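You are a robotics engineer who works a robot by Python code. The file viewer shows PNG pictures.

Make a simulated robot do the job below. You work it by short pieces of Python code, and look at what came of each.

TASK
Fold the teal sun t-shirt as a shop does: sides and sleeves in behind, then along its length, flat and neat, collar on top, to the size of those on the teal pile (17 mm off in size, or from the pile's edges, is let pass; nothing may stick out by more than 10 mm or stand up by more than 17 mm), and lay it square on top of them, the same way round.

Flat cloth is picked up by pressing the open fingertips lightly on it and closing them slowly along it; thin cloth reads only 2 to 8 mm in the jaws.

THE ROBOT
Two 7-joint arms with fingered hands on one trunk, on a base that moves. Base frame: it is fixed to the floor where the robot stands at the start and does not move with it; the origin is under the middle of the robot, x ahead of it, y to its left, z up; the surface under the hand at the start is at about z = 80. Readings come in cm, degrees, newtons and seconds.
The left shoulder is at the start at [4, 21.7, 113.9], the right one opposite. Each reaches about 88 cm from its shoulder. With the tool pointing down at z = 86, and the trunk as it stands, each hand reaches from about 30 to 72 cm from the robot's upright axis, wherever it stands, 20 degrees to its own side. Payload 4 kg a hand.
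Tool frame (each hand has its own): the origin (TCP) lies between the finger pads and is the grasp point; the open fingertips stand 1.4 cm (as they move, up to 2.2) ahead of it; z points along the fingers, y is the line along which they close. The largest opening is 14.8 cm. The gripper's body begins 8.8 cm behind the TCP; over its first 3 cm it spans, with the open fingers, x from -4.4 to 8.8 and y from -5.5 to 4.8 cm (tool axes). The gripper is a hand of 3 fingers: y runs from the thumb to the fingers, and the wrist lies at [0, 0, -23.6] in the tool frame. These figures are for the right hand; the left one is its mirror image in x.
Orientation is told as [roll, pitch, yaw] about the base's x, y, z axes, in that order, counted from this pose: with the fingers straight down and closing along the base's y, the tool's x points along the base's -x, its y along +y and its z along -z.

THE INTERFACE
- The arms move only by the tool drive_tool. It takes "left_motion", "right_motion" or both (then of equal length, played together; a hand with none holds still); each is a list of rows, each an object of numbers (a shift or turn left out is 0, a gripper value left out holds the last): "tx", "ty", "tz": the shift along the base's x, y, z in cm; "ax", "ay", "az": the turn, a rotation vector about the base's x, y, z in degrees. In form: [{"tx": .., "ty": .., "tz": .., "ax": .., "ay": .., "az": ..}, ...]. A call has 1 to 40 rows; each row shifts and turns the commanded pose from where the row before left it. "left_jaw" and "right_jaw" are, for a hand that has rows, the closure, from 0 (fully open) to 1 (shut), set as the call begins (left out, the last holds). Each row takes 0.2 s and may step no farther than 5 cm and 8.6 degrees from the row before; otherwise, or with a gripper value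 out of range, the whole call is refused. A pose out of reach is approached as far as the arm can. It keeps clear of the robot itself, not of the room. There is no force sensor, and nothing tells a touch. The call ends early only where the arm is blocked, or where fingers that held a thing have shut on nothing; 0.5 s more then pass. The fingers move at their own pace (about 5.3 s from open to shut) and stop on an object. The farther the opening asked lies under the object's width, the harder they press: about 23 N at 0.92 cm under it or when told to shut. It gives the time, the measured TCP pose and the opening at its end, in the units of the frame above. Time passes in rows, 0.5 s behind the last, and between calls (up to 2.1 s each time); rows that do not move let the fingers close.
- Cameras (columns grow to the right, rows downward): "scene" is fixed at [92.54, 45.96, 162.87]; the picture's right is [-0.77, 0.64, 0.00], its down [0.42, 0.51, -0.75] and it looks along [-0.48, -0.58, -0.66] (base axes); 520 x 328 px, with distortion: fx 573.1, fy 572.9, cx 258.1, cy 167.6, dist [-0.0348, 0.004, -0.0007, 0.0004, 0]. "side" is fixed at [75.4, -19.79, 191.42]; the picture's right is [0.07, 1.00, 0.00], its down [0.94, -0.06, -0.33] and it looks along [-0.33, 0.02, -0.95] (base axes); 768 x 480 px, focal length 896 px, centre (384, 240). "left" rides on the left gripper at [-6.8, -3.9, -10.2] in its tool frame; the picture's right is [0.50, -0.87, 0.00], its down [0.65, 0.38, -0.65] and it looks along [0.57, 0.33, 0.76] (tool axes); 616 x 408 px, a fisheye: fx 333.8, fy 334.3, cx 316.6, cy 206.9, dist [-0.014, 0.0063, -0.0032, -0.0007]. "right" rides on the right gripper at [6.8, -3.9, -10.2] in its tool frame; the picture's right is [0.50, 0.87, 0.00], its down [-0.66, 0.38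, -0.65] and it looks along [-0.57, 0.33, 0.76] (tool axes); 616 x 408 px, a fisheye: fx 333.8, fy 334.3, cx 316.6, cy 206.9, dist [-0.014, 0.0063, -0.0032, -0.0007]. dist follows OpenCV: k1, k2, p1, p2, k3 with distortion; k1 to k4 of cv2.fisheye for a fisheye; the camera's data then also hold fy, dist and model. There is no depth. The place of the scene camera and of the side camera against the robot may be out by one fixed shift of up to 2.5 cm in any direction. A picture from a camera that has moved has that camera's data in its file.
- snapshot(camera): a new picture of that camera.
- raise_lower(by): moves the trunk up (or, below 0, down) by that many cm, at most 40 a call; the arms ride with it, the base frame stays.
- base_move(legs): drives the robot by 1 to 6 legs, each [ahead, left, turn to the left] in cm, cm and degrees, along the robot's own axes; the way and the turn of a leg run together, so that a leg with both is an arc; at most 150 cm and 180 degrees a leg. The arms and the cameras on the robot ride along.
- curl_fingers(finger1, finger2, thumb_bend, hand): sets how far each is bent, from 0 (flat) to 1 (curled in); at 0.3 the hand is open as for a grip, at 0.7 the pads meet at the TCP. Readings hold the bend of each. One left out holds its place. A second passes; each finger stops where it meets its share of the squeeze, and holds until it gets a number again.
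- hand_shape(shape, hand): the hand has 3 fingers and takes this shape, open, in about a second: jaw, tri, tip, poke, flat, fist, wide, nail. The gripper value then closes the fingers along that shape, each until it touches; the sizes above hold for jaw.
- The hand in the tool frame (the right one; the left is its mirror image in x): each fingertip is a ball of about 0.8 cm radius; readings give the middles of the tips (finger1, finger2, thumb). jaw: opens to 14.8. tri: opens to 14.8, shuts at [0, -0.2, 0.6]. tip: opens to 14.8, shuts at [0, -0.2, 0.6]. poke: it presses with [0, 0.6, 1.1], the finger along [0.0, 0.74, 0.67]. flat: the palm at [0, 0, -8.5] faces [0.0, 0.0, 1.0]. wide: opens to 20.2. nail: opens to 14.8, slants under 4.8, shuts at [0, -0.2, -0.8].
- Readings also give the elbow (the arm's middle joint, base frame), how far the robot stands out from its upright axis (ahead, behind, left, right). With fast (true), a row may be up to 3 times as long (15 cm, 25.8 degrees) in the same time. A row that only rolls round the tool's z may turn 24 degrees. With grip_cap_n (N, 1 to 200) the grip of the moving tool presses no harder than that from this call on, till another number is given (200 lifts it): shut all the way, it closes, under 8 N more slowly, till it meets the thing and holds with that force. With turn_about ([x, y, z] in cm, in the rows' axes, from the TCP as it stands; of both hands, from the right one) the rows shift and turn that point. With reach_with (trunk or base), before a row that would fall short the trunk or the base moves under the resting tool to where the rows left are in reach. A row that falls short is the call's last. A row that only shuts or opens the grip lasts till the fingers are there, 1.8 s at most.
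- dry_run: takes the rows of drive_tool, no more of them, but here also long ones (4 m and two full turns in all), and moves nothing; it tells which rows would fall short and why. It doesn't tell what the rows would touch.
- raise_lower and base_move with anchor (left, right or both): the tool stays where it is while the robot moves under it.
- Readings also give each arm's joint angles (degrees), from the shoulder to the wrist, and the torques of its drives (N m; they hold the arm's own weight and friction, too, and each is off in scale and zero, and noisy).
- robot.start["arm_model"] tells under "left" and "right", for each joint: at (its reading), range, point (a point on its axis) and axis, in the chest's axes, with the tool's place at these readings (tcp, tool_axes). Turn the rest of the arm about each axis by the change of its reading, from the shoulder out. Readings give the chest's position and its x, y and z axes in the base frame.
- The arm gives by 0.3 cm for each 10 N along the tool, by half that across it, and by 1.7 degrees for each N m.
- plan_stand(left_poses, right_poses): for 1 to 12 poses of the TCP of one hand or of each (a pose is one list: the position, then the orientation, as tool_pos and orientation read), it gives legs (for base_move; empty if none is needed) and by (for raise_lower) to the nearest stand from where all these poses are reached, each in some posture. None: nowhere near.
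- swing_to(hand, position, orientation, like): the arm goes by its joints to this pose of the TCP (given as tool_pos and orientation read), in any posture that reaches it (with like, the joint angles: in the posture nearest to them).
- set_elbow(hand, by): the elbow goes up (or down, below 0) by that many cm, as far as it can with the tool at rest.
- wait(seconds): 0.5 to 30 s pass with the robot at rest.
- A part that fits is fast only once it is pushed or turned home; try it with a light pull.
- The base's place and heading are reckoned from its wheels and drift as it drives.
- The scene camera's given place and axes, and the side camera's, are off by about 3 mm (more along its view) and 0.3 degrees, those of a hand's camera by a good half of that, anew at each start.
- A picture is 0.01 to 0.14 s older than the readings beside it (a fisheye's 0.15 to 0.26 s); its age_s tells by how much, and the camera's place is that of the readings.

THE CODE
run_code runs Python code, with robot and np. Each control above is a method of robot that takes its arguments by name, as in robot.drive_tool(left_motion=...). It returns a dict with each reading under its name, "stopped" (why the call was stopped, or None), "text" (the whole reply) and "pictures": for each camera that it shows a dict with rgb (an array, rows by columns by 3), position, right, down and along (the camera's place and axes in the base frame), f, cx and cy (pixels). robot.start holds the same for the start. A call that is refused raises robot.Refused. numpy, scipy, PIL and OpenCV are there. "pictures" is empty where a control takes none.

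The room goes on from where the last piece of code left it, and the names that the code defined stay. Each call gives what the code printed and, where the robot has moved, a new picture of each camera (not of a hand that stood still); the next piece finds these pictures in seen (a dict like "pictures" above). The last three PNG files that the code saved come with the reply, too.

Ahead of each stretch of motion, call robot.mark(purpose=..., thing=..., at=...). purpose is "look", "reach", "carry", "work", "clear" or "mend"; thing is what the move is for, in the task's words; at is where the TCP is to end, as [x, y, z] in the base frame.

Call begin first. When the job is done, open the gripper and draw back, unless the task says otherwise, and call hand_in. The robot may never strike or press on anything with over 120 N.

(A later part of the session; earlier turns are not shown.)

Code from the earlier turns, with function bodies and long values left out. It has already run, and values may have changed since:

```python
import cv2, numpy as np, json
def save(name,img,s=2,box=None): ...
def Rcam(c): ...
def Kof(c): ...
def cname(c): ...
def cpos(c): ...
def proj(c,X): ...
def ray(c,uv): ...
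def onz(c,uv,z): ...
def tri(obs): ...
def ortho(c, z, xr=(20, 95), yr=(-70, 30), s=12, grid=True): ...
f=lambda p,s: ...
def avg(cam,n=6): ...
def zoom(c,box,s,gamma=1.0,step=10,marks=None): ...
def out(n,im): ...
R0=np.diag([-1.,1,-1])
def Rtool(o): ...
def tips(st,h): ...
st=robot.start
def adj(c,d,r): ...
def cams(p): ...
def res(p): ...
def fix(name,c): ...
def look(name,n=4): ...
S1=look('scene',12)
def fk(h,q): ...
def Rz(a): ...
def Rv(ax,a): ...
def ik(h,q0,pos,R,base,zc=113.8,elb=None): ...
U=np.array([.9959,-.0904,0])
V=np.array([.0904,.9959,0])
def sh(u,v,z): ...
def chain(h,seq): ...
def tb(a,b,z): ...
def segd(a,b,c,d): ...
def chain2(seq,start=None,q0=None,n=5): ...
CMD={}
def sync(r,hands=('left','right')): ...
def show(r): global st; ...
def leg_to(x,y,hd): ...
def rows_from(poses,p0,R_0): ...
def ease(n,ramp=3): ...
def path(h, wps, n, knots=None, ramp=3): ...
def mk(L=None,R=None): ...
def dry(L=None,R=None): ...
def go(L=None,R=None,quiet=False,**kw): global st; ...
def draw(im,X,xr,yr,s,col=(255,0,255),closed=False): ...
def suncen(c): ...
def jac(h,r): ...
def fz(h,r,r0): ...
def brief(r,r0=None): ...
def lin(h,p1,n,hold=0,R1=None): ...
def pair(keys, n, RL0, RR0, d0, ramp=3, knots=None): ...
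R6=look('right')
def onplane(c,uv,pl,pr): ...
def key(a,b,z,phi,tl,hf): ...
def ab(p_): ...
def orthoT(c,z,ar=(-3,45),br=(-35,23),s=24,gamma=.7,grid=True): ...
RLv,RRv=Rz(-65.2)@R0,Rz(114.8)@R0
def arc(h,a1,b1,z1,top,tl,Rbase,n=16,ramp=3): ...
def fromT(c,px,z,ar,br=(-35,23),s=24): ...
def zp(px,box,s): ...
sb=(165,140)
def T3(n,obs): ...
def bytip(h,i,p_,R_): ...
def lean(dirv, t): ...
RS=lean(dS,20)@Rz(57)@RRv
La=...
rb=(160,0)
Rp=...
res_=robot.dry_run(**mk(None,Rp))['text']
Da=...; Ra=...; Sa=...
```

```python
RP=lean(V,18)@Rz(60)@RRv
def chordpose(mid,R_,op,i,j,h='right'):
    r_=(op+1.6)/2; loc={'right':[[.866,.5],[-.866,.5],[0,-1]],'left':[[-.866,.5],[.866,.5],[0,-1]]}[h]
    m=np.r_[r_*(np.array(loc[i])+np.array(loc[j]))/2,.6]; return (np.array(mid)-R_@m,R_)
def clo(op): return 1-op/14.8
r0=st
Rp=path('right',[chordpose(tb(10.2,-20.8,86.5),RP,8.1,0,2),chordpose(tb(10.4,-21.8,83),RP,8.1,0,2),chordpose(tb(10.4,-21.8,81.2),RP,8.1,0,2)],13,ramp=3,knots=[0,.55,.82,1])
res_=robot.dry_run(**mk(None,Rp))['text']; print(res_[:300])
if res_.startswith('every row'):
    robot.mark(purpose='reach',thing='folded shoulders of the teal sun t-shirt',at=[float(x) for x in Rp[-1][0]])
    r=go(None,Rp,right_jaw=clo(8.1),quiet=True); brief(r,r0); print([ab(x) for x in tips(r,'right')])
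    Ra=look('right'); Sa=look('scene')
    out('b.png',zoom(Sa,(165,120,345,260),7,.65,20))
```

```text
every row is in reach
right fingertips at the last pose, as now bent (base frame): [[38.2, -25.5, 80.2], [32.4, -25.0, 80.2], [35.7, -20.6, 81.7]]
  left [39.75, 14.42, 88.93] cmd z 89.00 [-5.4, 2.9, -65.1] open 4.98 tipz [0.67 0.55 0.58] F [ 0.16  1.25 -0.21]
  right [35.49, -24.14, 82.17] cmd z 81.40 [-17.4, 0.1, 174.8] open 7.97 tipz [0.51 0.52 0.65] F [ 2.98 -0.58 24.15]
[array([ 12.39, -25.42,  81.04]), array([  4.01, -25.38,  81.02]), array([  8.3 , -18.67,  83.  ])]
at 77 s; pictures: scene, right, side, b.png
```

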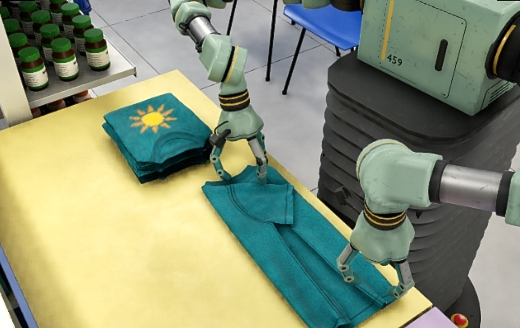

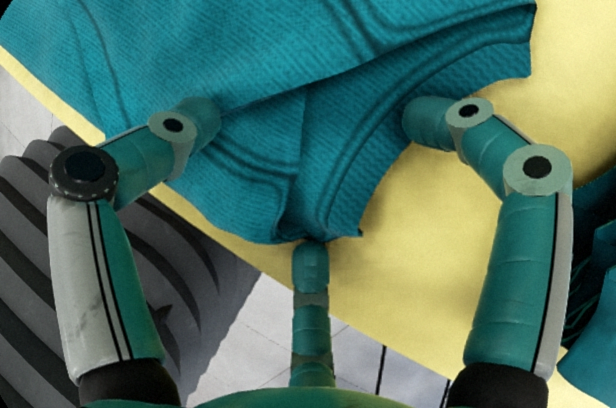

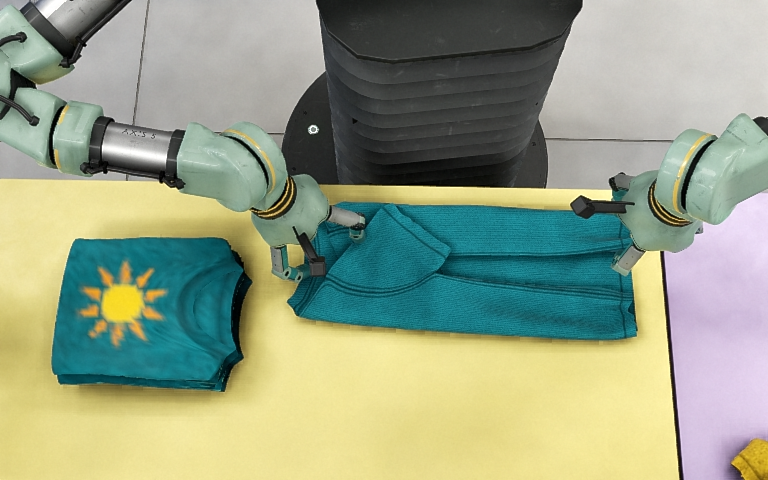

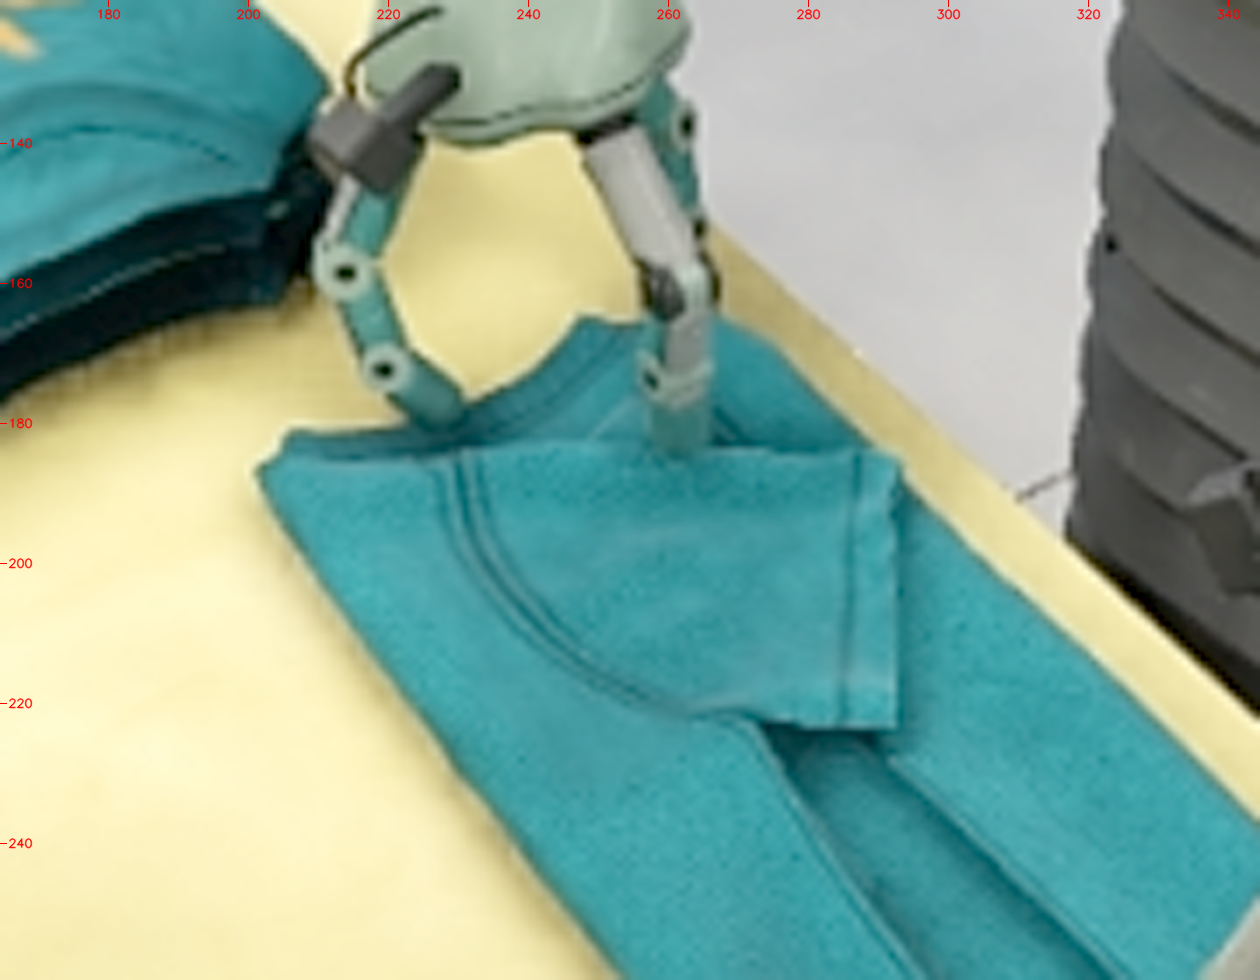

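```python
p1=CMD['right'][0]
Rp=path('right',[(p1+[0,0,3.0],RP),chordpose(tb(10.4,-21.8,83.6),RP,8.0,0,1),chordpose(tb(10.4,-21.8,81.2),RP,8.0,0,1)],11,ramp=2,knots=[0,.3,.62,1])
print([ab(Rp[-1][0]+RP@np.array(t)) for t in st['right_fingertips']])
robot.mark(purpose='mend',thing='set the fingertips on the folded shoulders of the teal sun t-shirt',at=[float(x) for x in Rp[-1][0]])
r=go(None,Rp,quiet=True); brief(r,r0); print([ab(x) for x in tips(r,'right')])
Ra=look('right'); Sa=look('scene')
out('b.png',zoom(Sa,(165,120,345,260),7,.65,20))
```

```text
[array([ 14.49, -21.63,  81.35]), array([  6.11, -21.59,  81.35]), array([ 10.4 , -14.9 ,  83.39])]
  left [39.73, 14.4, 88.98] cmd z 89.00 [-5.4, 2.9, -65.1] open 4.98 tipz [0.67 0.55 0.58] F [-1.07  1.34  1.34]
  right [37.82, -20.77, 82.6] cmd z 82.51 [-18.0, 0.0, 174.8] open 8.06 tipz [0.61 0.6  0.65] F [4.73 2.09 6.23]
[array([ 14.53, -22.04,  81.27]), array([  6.04, -22.07,  81.27]), array([ 10.31, -15.12,  83.48])]
at 80 s; pictures: scene, right, side, b.png
```

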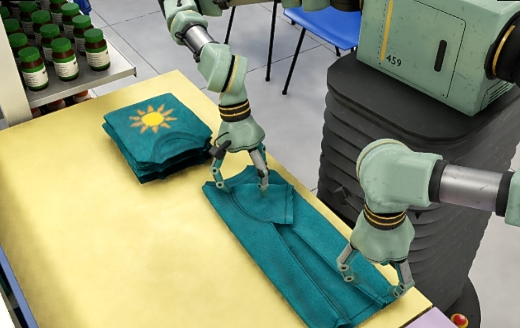

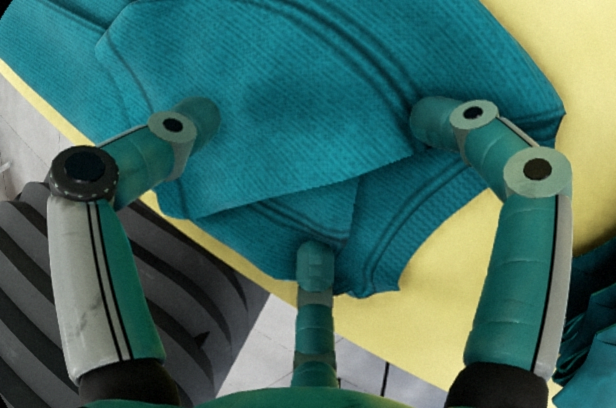

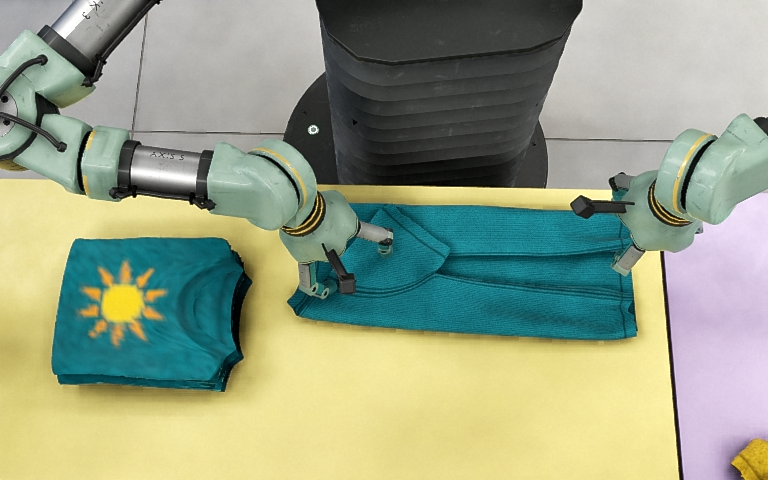

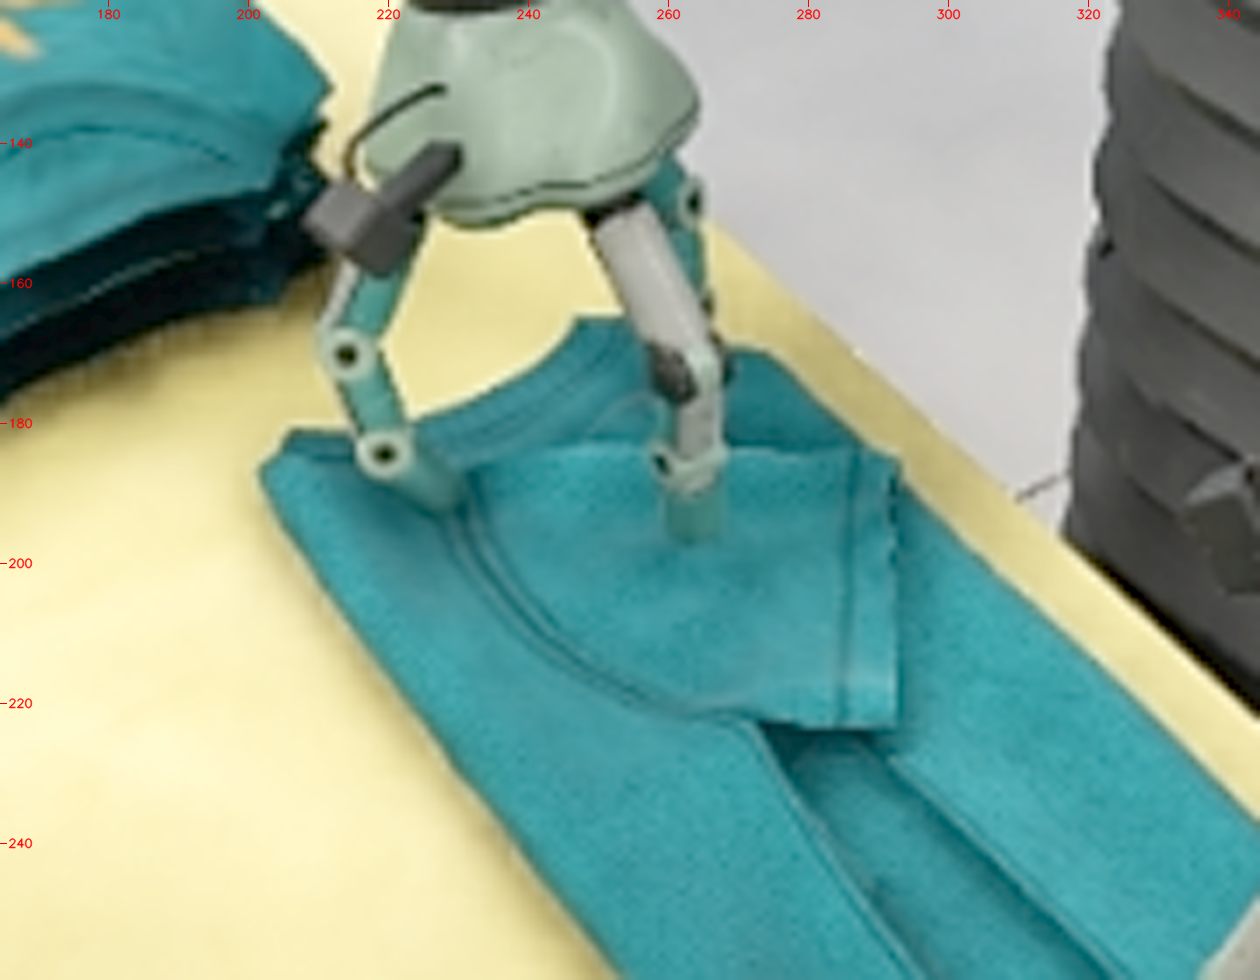

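```python
robot.mark(purpose='work',thing='square the shoulders of the teal sun t-shirt',at=[float(x) for x in chordpose(tb(11.0,-22.2,81.25),RP,12.2,0,1)[0]])
r=go(None,lin('right',chordpose(tb(11.0,-22.1,81.27),RP,12.2,0,1)[0],6,2),right_jaw=clo(12.2),quiet=True); brief(r,r0); print([ab(x) for x in tips(r,'right')])
Ra=look('right'); Sa=look('scene'); Da=look('side')
out('b.png',zoom(Sa,(165,120,345,260),7,.65,20)); out('a.png',orthoT(Da,81.0,(-3,27)))
out('c.png',orthoT(Ra,81.0,(-1,24),(-31,-8),40))
```

```text
left [39.76, 14.41, 88.97] cmd z 89.00 [-5.4, 2.9, -65.1] open 4.98 tipz [0.67 0.55 0.58] F [-0.24  0.33  0.29]
  right [38.49, -20.12, 82.91] cmd z 82.91 [-17.9, 0.0, 174.8] open 12.42 tipz [0.64 0.6  0.61] F [3.39 0.94 4.28]
[array([ 16.9 , -22.27,  81.25]), array([  4.97, -22.24,  81.3 ]), array([ 10.88, -12.47,  84.45])]
at 82 s; pictures: scene, right, side, b.png, a.png, c.png
```

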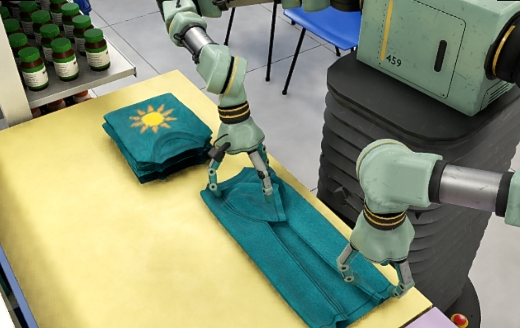

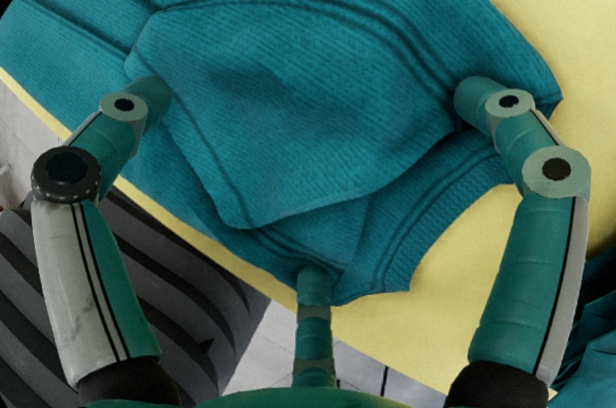

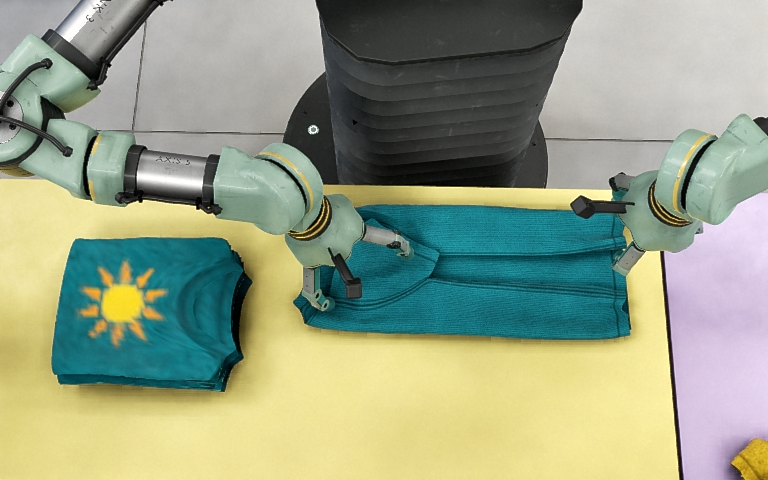

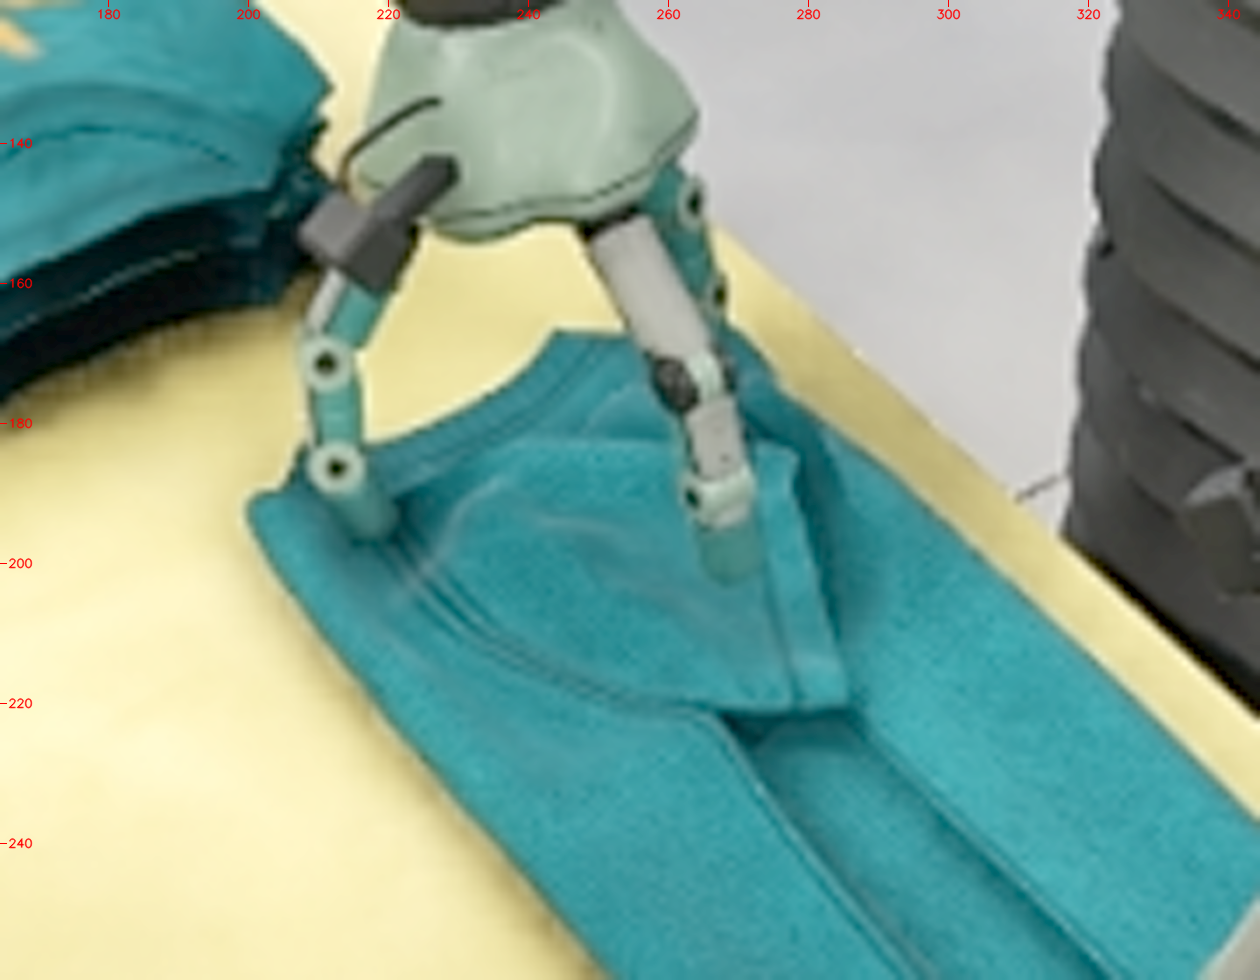

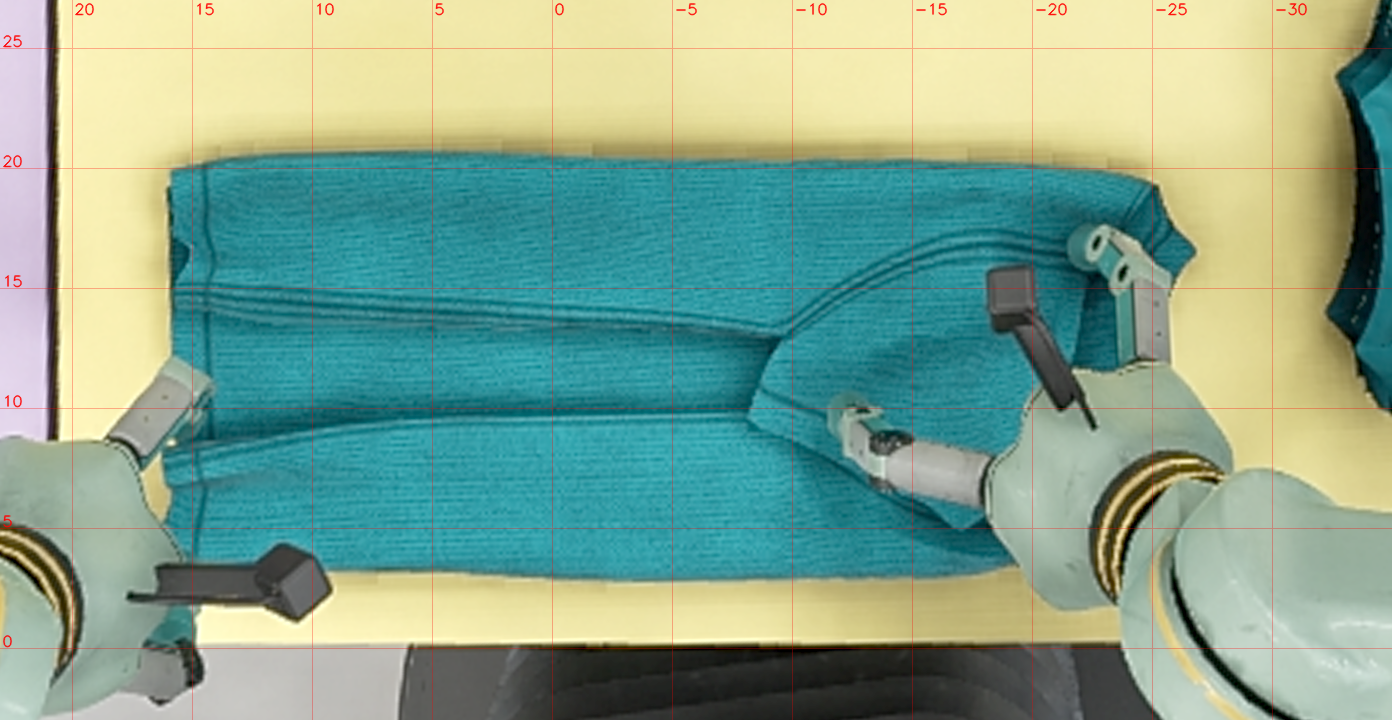

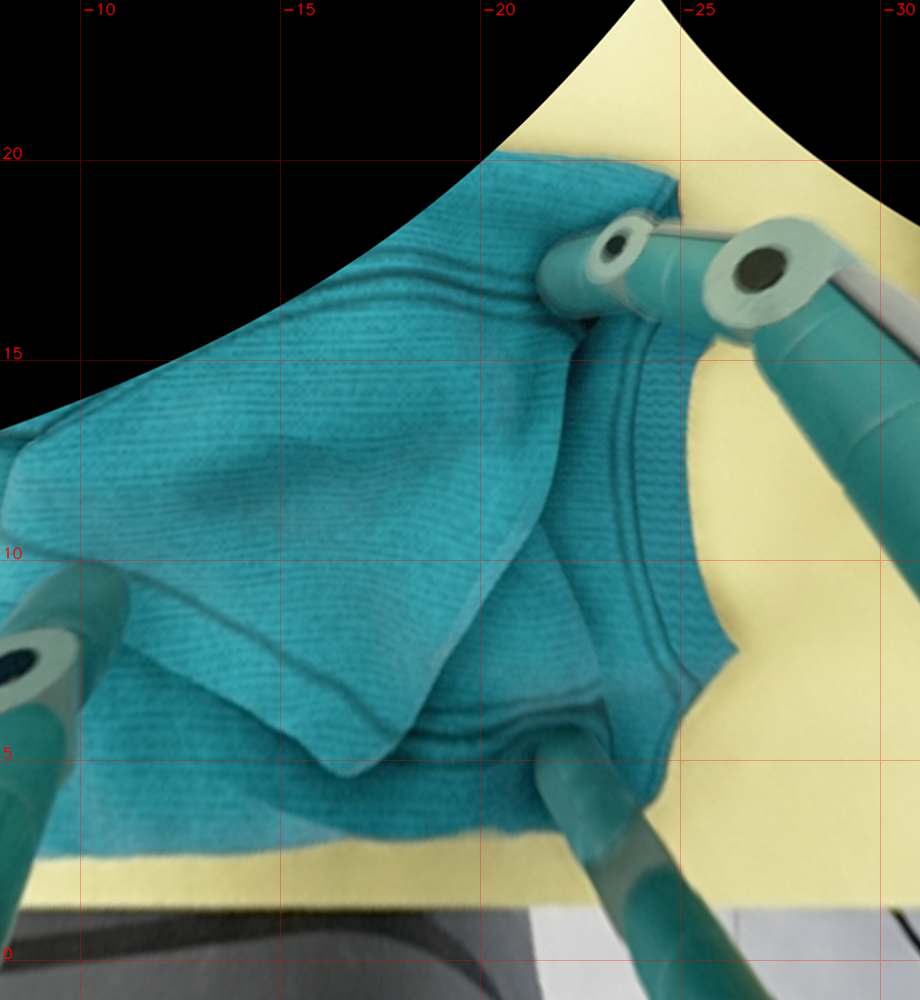

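```python
p1=CMD['right'][0]
Rp=path('right',[(p1+[0,0.3,3.5],RP),(p1+np.array([-2,6,8]),lean(V,10)@Rz(70)@RRv)],6,ramp=2)
robot.mark(purpose='clear',thing='lift off the teal sun t-shirt',at=[float(x) for x in Rp[-1][0]])
r=go(None,Rp,quiet=True)
Ra=look('right'); Sa=look('scene'); Da=look('side')
out('b.png',zoom(Sa,(165,140,425,328),5.5,.65,20)); out('a.png',orthoT(Da,81.0,(-3,27)))
out('c.png',np.hstack([zoom(R6,(516,0,616,200),5,.8,20),zoom(S1,(0,0,160,200),5,.8,20)]))
```

```text
at 84 s; pictures: scene, right, side, b.png, a.png, c.png
```

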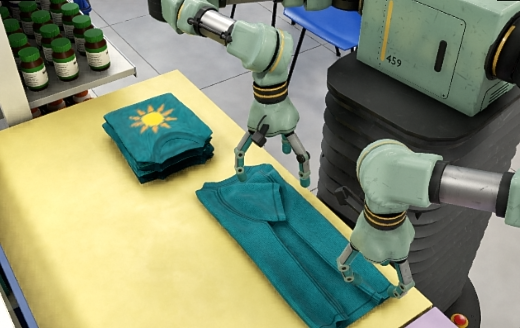

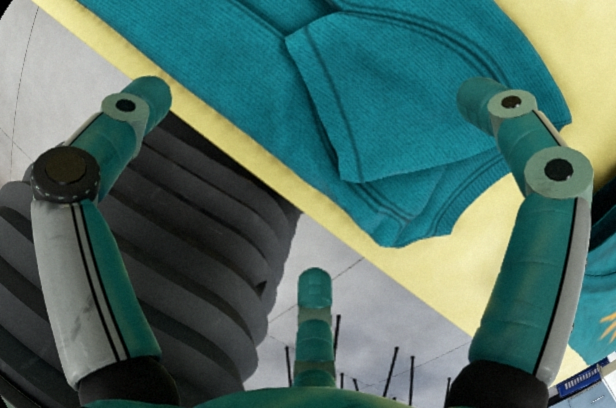

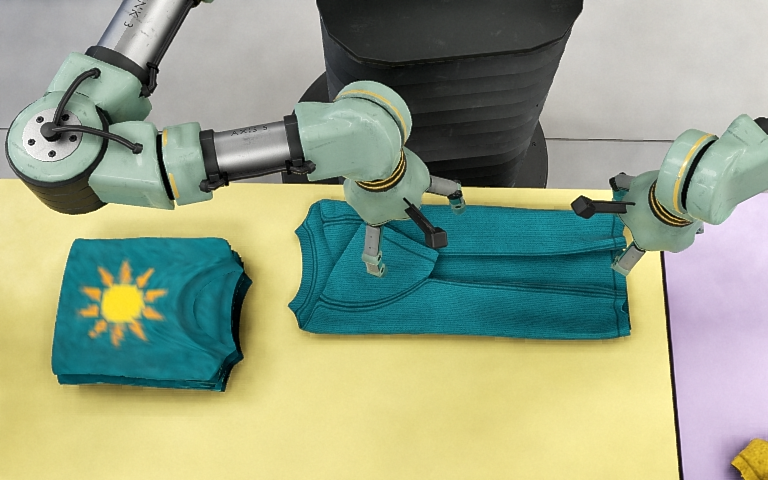

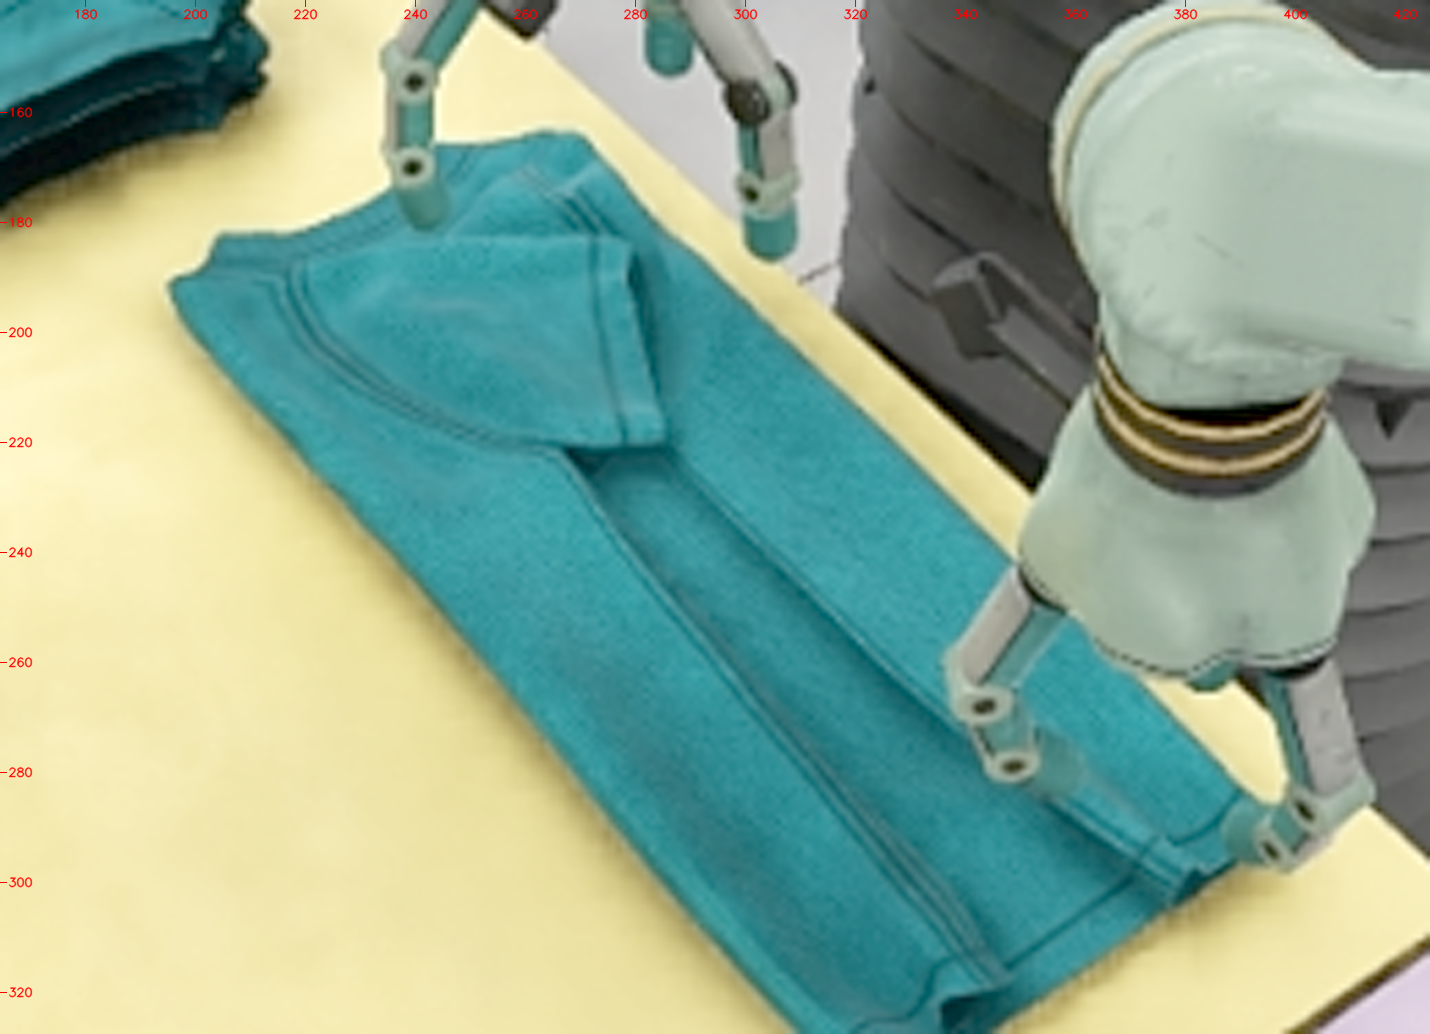

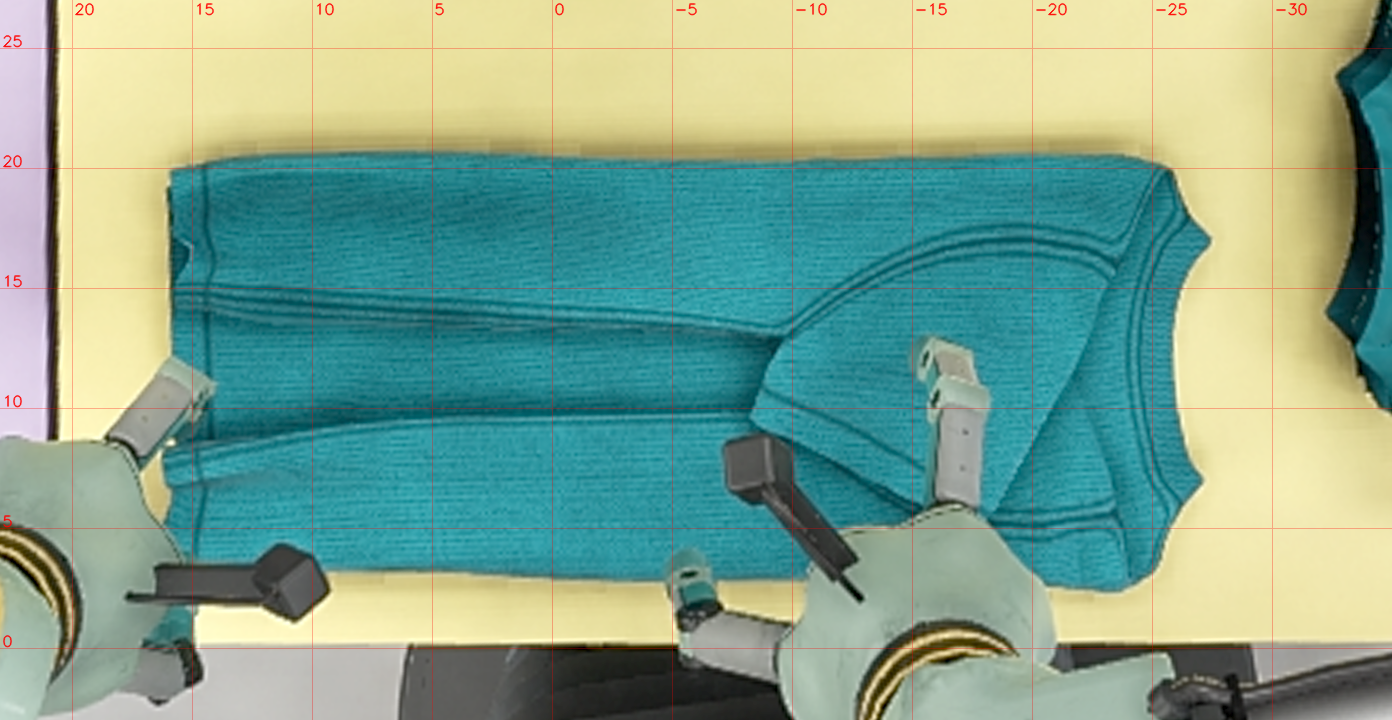

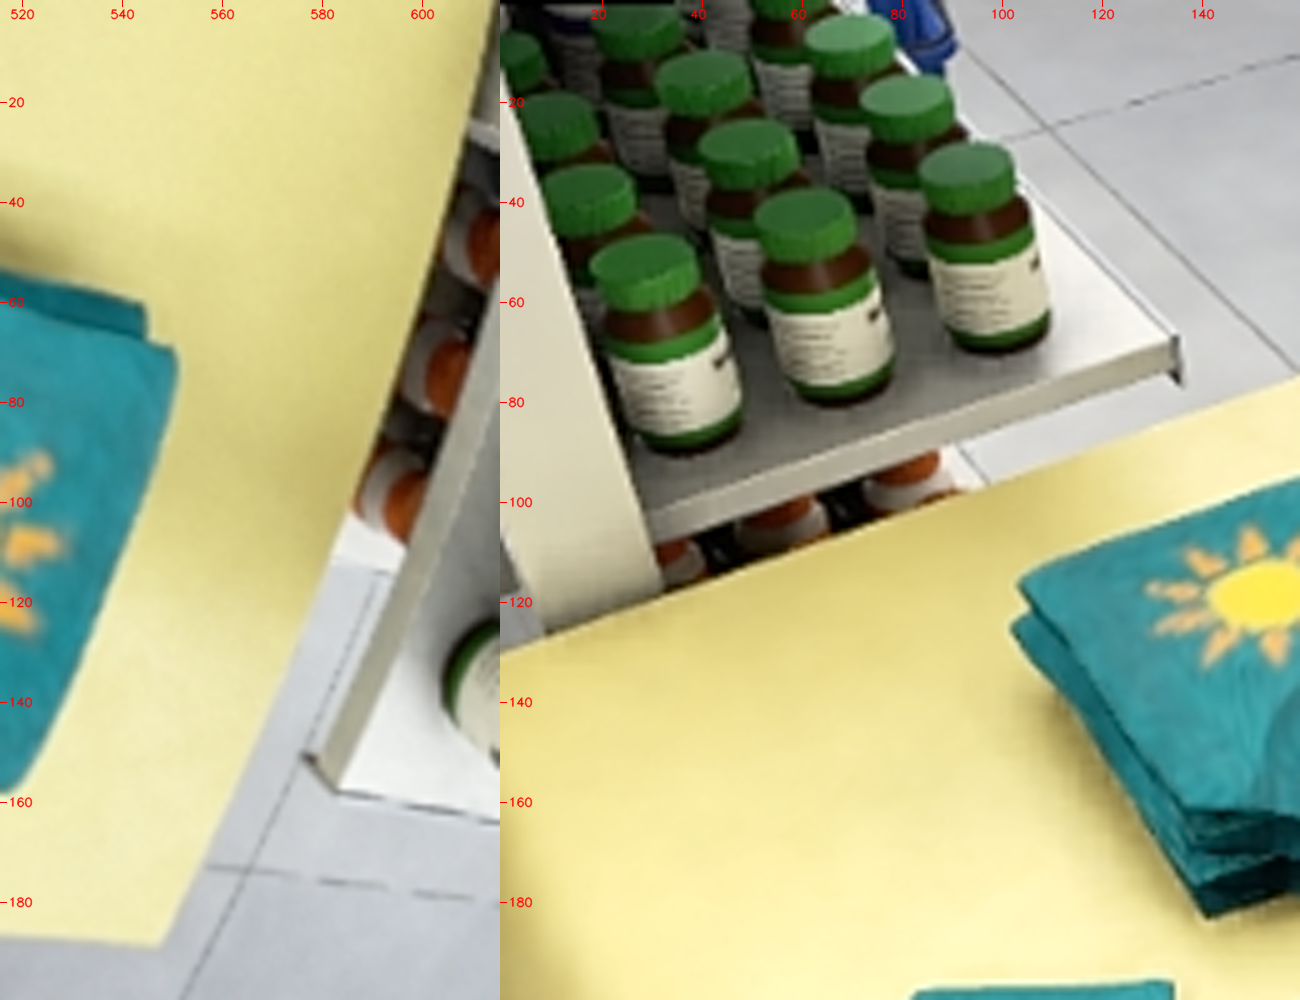

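```python
T3('shelf corner',[(R6,(583,158)),(S1,(134,67))]); T3('table corner',[(R6,(547.5,188.5)),(S1,f((531,209),3))])
show(st)
RLh=Rz(84.8)@R0; RRh=Rz(-95.2)@R0     # far (left) and near (right) hand: pair along b, thumb outward
def two(aL,aR,b,z,tl,splay=0):
    return (tb(aL,b,z),lean(V,tl)@lean(-U,splay)@RLh),(tb(aR,b,z),lean(V,tl)@lean(U,splay)@RRh)
B0=(-0.7,-7.1,2.9,113.8);B1=(-3,-25,0,113.8);B2=(-5,-44,-25,113.8)
chain2([('mid',(tb(16,16,88),Rz(10)@R0),(tb(3,2,92),Rz(220)@R0),B0),
 ('hem',*two(19.7,3.9,14.8,81.5,-6,4),B0),
 ('up',*two(19,4.8,3,96,8,4),B0),
 ('up2',*two(19,4.8,-15,96,8,4),B1),
 ('down',*two(19,4.8,-23,84,35,4),B1),
 ('fold',*two(19.7,3.9,-6,82,-10,4),B1),
 ('hang',*two(22,8,-22,107,0,4),B1),
 ('hang2',*two(25.7,11.7,-33,108,0,4),B2),
 ('lay',*two(25.7,11.7,-52,88.5,25,4),B2)],n=4)
```

```text
shelf corner [  9.68 -76.63  81.09] [0.04, 0.04]
table corner [ -0.57 -71.93  79.2 ] [0.09, 0.09]
t 84.3 stopped None base [-0.71, -7.08, 2.9] chest z 113.83
  left [39.76, 14.44, 88.95] [-5.4, 2.9, -65.1] cmd [39.71 14.62 89.  ] open 4.98 bend [0.56, 0.56, 0.57]
    q [100.1, 42.9, -106.3, 116.4, -111.5, 97.0, -116.0] tq [8.76, -0.87, 10.6, -0.46, 0.37, 0.07, -0.22] elb [29.4, 38.7, 118.1]
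    tips [[-2.76, 1.69, 0.67], [2.89, 1.69, 0.55], [-0.01, -3.31, 0.58]] z [87.99 88.39 88.68]
  right [36.42, -14.09, 90.77] [-9.7, 1.7, -175.7] cmd [ 36.59 -13.92  90.91] open 12.03 bend [0.38, 0.37, 0.38]
    q [91.0, 35.8, -90.5, 131.1, -120.9, 95.8, -25.2] tq [13.19, 0.68, 6.08, 0.26, 0.13, -0.27, -0.26] elb [36.4, -46.1, 114.4]
    tips [[5.86, 3.38, 0.56], [-5.98, 3.48, 0.61], [-0.04, -6.89, 0.61]] z [89.82 89.41 91.33]
mid   left   [ 101.   38. -111.  105. -110.   88.  -45.] err 0.0/0.0 elb [ 31.  37. 119.] reach 44.6 gap 19/19
mid   right  [ 103.    1. -100.  113. -108.   91.  -45.] err 0.0/0.0 elb [ 40. -24. 122.] reach 41.4 gap 19/19
hem   left   [  94.   32. -114.   88. -100.   79.   21.] err 0.0/0.0 elb [ 34.  34. 115.] reach 50.8 gap 13/13
hem   right  [  88.  -23. -106.   76. -120.   98. -102.] err 0.0/0.0 elb [ 36. -10. 112.] reach 54.6 gap 13/13
up    left   [ 107.   13. -106.   87. -106.  107.   29.] err 0.0/0.0 elb [ 37.  22. 124.] reach 50.9 gap 15/14
up    right  [ 106.    6.  -96.  116. -111.   88.  -88.] err 0.0/0.0 elb [ 40. -27. 124.] reach 40.0 gap 15/14
up2   left   [ 107.   17. -106.   89. -108.  107.   29.] err 0.0/0.0 elb [ 35.   4. 123.] reach 50.4 gap 15/15
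up2   right  [ 106.    3.  -96.  113. -110.   88.  -91.] err 0.0/0.0 elb [ 36. -46. 124.] reach 41.4 gap 15/15
down  left   [  93.  -15. -120.   62. -124.  123.   26.] err 0.0/0.0 elb [ 36. -15. 114.] reach 58.4 gap 15/15
down  right  [  91.   30. -117.  134. -146.   49.  -65.] err 0.0/0.0 elb [ 34. -62. 113.] reach 31.8 gap 15/15
fold  left   [  94.   35. -113.   90.  -97.   76.   22.] err 0.0/0.0 elb [ 33.  15. 115.] reach 50.2 gap 14/14
fold  right  [  84.  -23. -101.   76. -130.  110. -111.] err 0.0/0.0 elb [ 33. -30. 110.] reach 54.7 gap 14/14
hang  left   [ 116.    7. -104.   69.  -96.  113.   17.] err 0.0/0.0 elb [ 34.  -2. 129.] reach 56.6 gap 13/13
hang  right  [ 115.   11.  -88.  106. -103.  109. -114.] err 0.0/0.0 elb [ 34. -50. 130.] reach 44.0 gap 13/13
hang2 left   [ 126.   48. -115.   90. -103.  118.   18.] err 0.0/0.0 elb [ 38. -12. 129.] reach 50.0 gap 16/13
hang2 right  [ 121.  -23.  -90.   70.  -95.  101. -138.] err 2.1/2.1 elb [ 22. -61. 131.] reach 56.5 gap 16/13
lay   left   [  98.    8. -118.   64. -114.  118.   32.] err 0.0/0.0 elb [ 42. -39. 118.] reach 57.8 gap 15/15
lay   right  [  98.   13. -108.  105.  -95.   56. -127.] err 0.0/0.0 elb [ 20. -85. 118.] reach 44.6 gap 15/15
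at 84 s; pictures: none, as the robot has not moved
```

```python
def dirT(deg): return np.cos(np.radians(deg))*U+np.sin(np.radians(deg))*V
RLp=lean(dirT(240),7)@RLh; RRp=lean(dirT(300),7)@RRh
OPH=3.0
PL=chordpose(tb(18.3,14.7,80.92),RLp,OPH,0,1,'left'); PR=chordpose(tb(5.2,14.8,80.92),RRp,OPH,0,1,'right')
def tipsat(P_,op,h):
    r_=(op+1.6)/2; loc={'right':[[.866,.5],[-.866,.5],[0,-1]],'left':[[-.866,.5],[.866,.5],[0,-1]]}[h]
    return np.array([ab(P_[0]+P_[1]@np.r_[r_*np.array(l),.6]) for l in loc])
print(tipsat(PL,OPH,'left'),tipsat(PR,OPH,'right'))
up=lambda P_,d:(P_[0]+[0,0,d],P_[1])
Lp=path('left',[(tb(20,17,90),Rz(25)@R0),up(PL,4)],24,knots=[0,.6,1],ramp=2)
Rp=path('right',[(tb(4,3,91),Rz(235)@R0),up(PR,4)],24,knots=[0,.6,1],ramp=2)
dry(Lp,Rp)
```

```text
[[18.29 16.68 80.71]
 [18.31 12.72 81.13]
 [21.74 14.69 80.71]] [[ 5.21 16.78 80.71]
 [ 5.19 12.82 81.13]
 [ 1.76 14.79 80.71]]
every row is in reach
left fingertips at the last pose, as now bent (base frame): [[48.7, 15.6, 84.6], [48.2, 10.0, 85.2], [53.4, 12.4, 84.6]]
right fingertips at the last pose, as now bent (base frame): [[38.5, 19.8, 84.3], [37.5, 8.0, 85.6], [27.7, 14.9, 84.3]]
at 84 s; pictures: scene, side
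```

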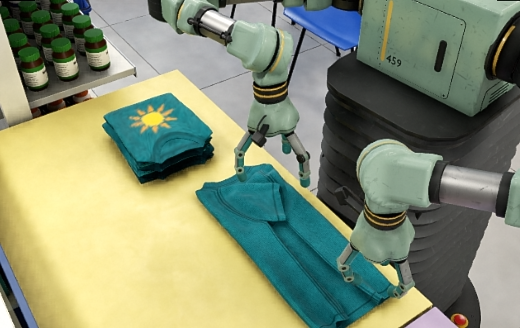

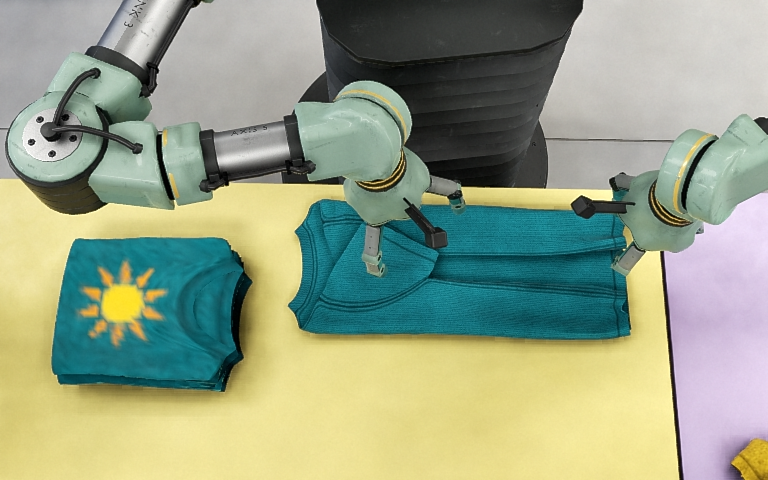

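```python
robot.mark(purpose='reach',thing='hem corners of the teal sun t-shirt',at=[float(x) for x in Rp[-1][0]])
r=go(Lp,Rp,left_jaw=clo(OPH),right_jaw=clo(OPH))
print([ab(x) for x in tips(r,'left')],[ab(x) for x in tips(r,'right')])
Ra=look('right'); La=look('left'); Sa=look('scene'); Da=look('side')
out('a.png',orthoT(Da,81.0,(-3,27)))
out('c.png',np.hstack([orthoT(La,80.7,(-1,25),(2,21),36),orthoT(Ra,80.7,(-1,25),(2,21),36)]))
```

```text
t 90.2 stopped None base [-0.71, -7.08, 2.9] chest z 113.73
  left [50.14, 12.81, 85.43] [3.6, 5.9, 84.8] cmd [50.09 12.94 85.45] open 3.0 bend [0.62, 0.62, 0.62]
    q [83.7, 36.2, -88.4, 91.9, -121.4, 103.9, 14.7] tq [11.15, -0.15, 11.16, 0.77, 0.33, 0.07, -0.14] elb [32.2, 35.2, 110.4]
    tips [[-1.98, 1.08, 0.59], [1.95, 1.08, 0.58], [0.03, -2.25, 0.56]] z [84.71 85.12 84.74]
  right [34.54, 14.34, 85.3] [3.4, -6.1, -95.5] cmd [34.69 14.44 85.45] open 2.95 bend [0.62, 0.62, 0.62]
    q [96.0, -23.2, -105.7, 78.4, -111.4, 96.2, -101.2] tq [14.13, 2.16, 5.8, -0.06, 0.14, 0.05, -0.22] elb [35.7, -10.1, 116.4]
    tips [[2.01, 1.22, 0.65], [-2.02, 1.07, 0.62], [-0.02, -2.34, 0.6]] z [84.51 84.96 84.57]
[array([18.43, 16.55, 84.71]), array([18.43, 12.64, 85.12]), array([21.76, 14.53, 84.74])] [array([ 5.14, 16.68, 84.51]), array([ 4.97, 12.68, 84.96]), array([ 1.57, 14.66, 84.57])]
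at 90 s; pictures: scene, right, left, side, a.png, c.png
```

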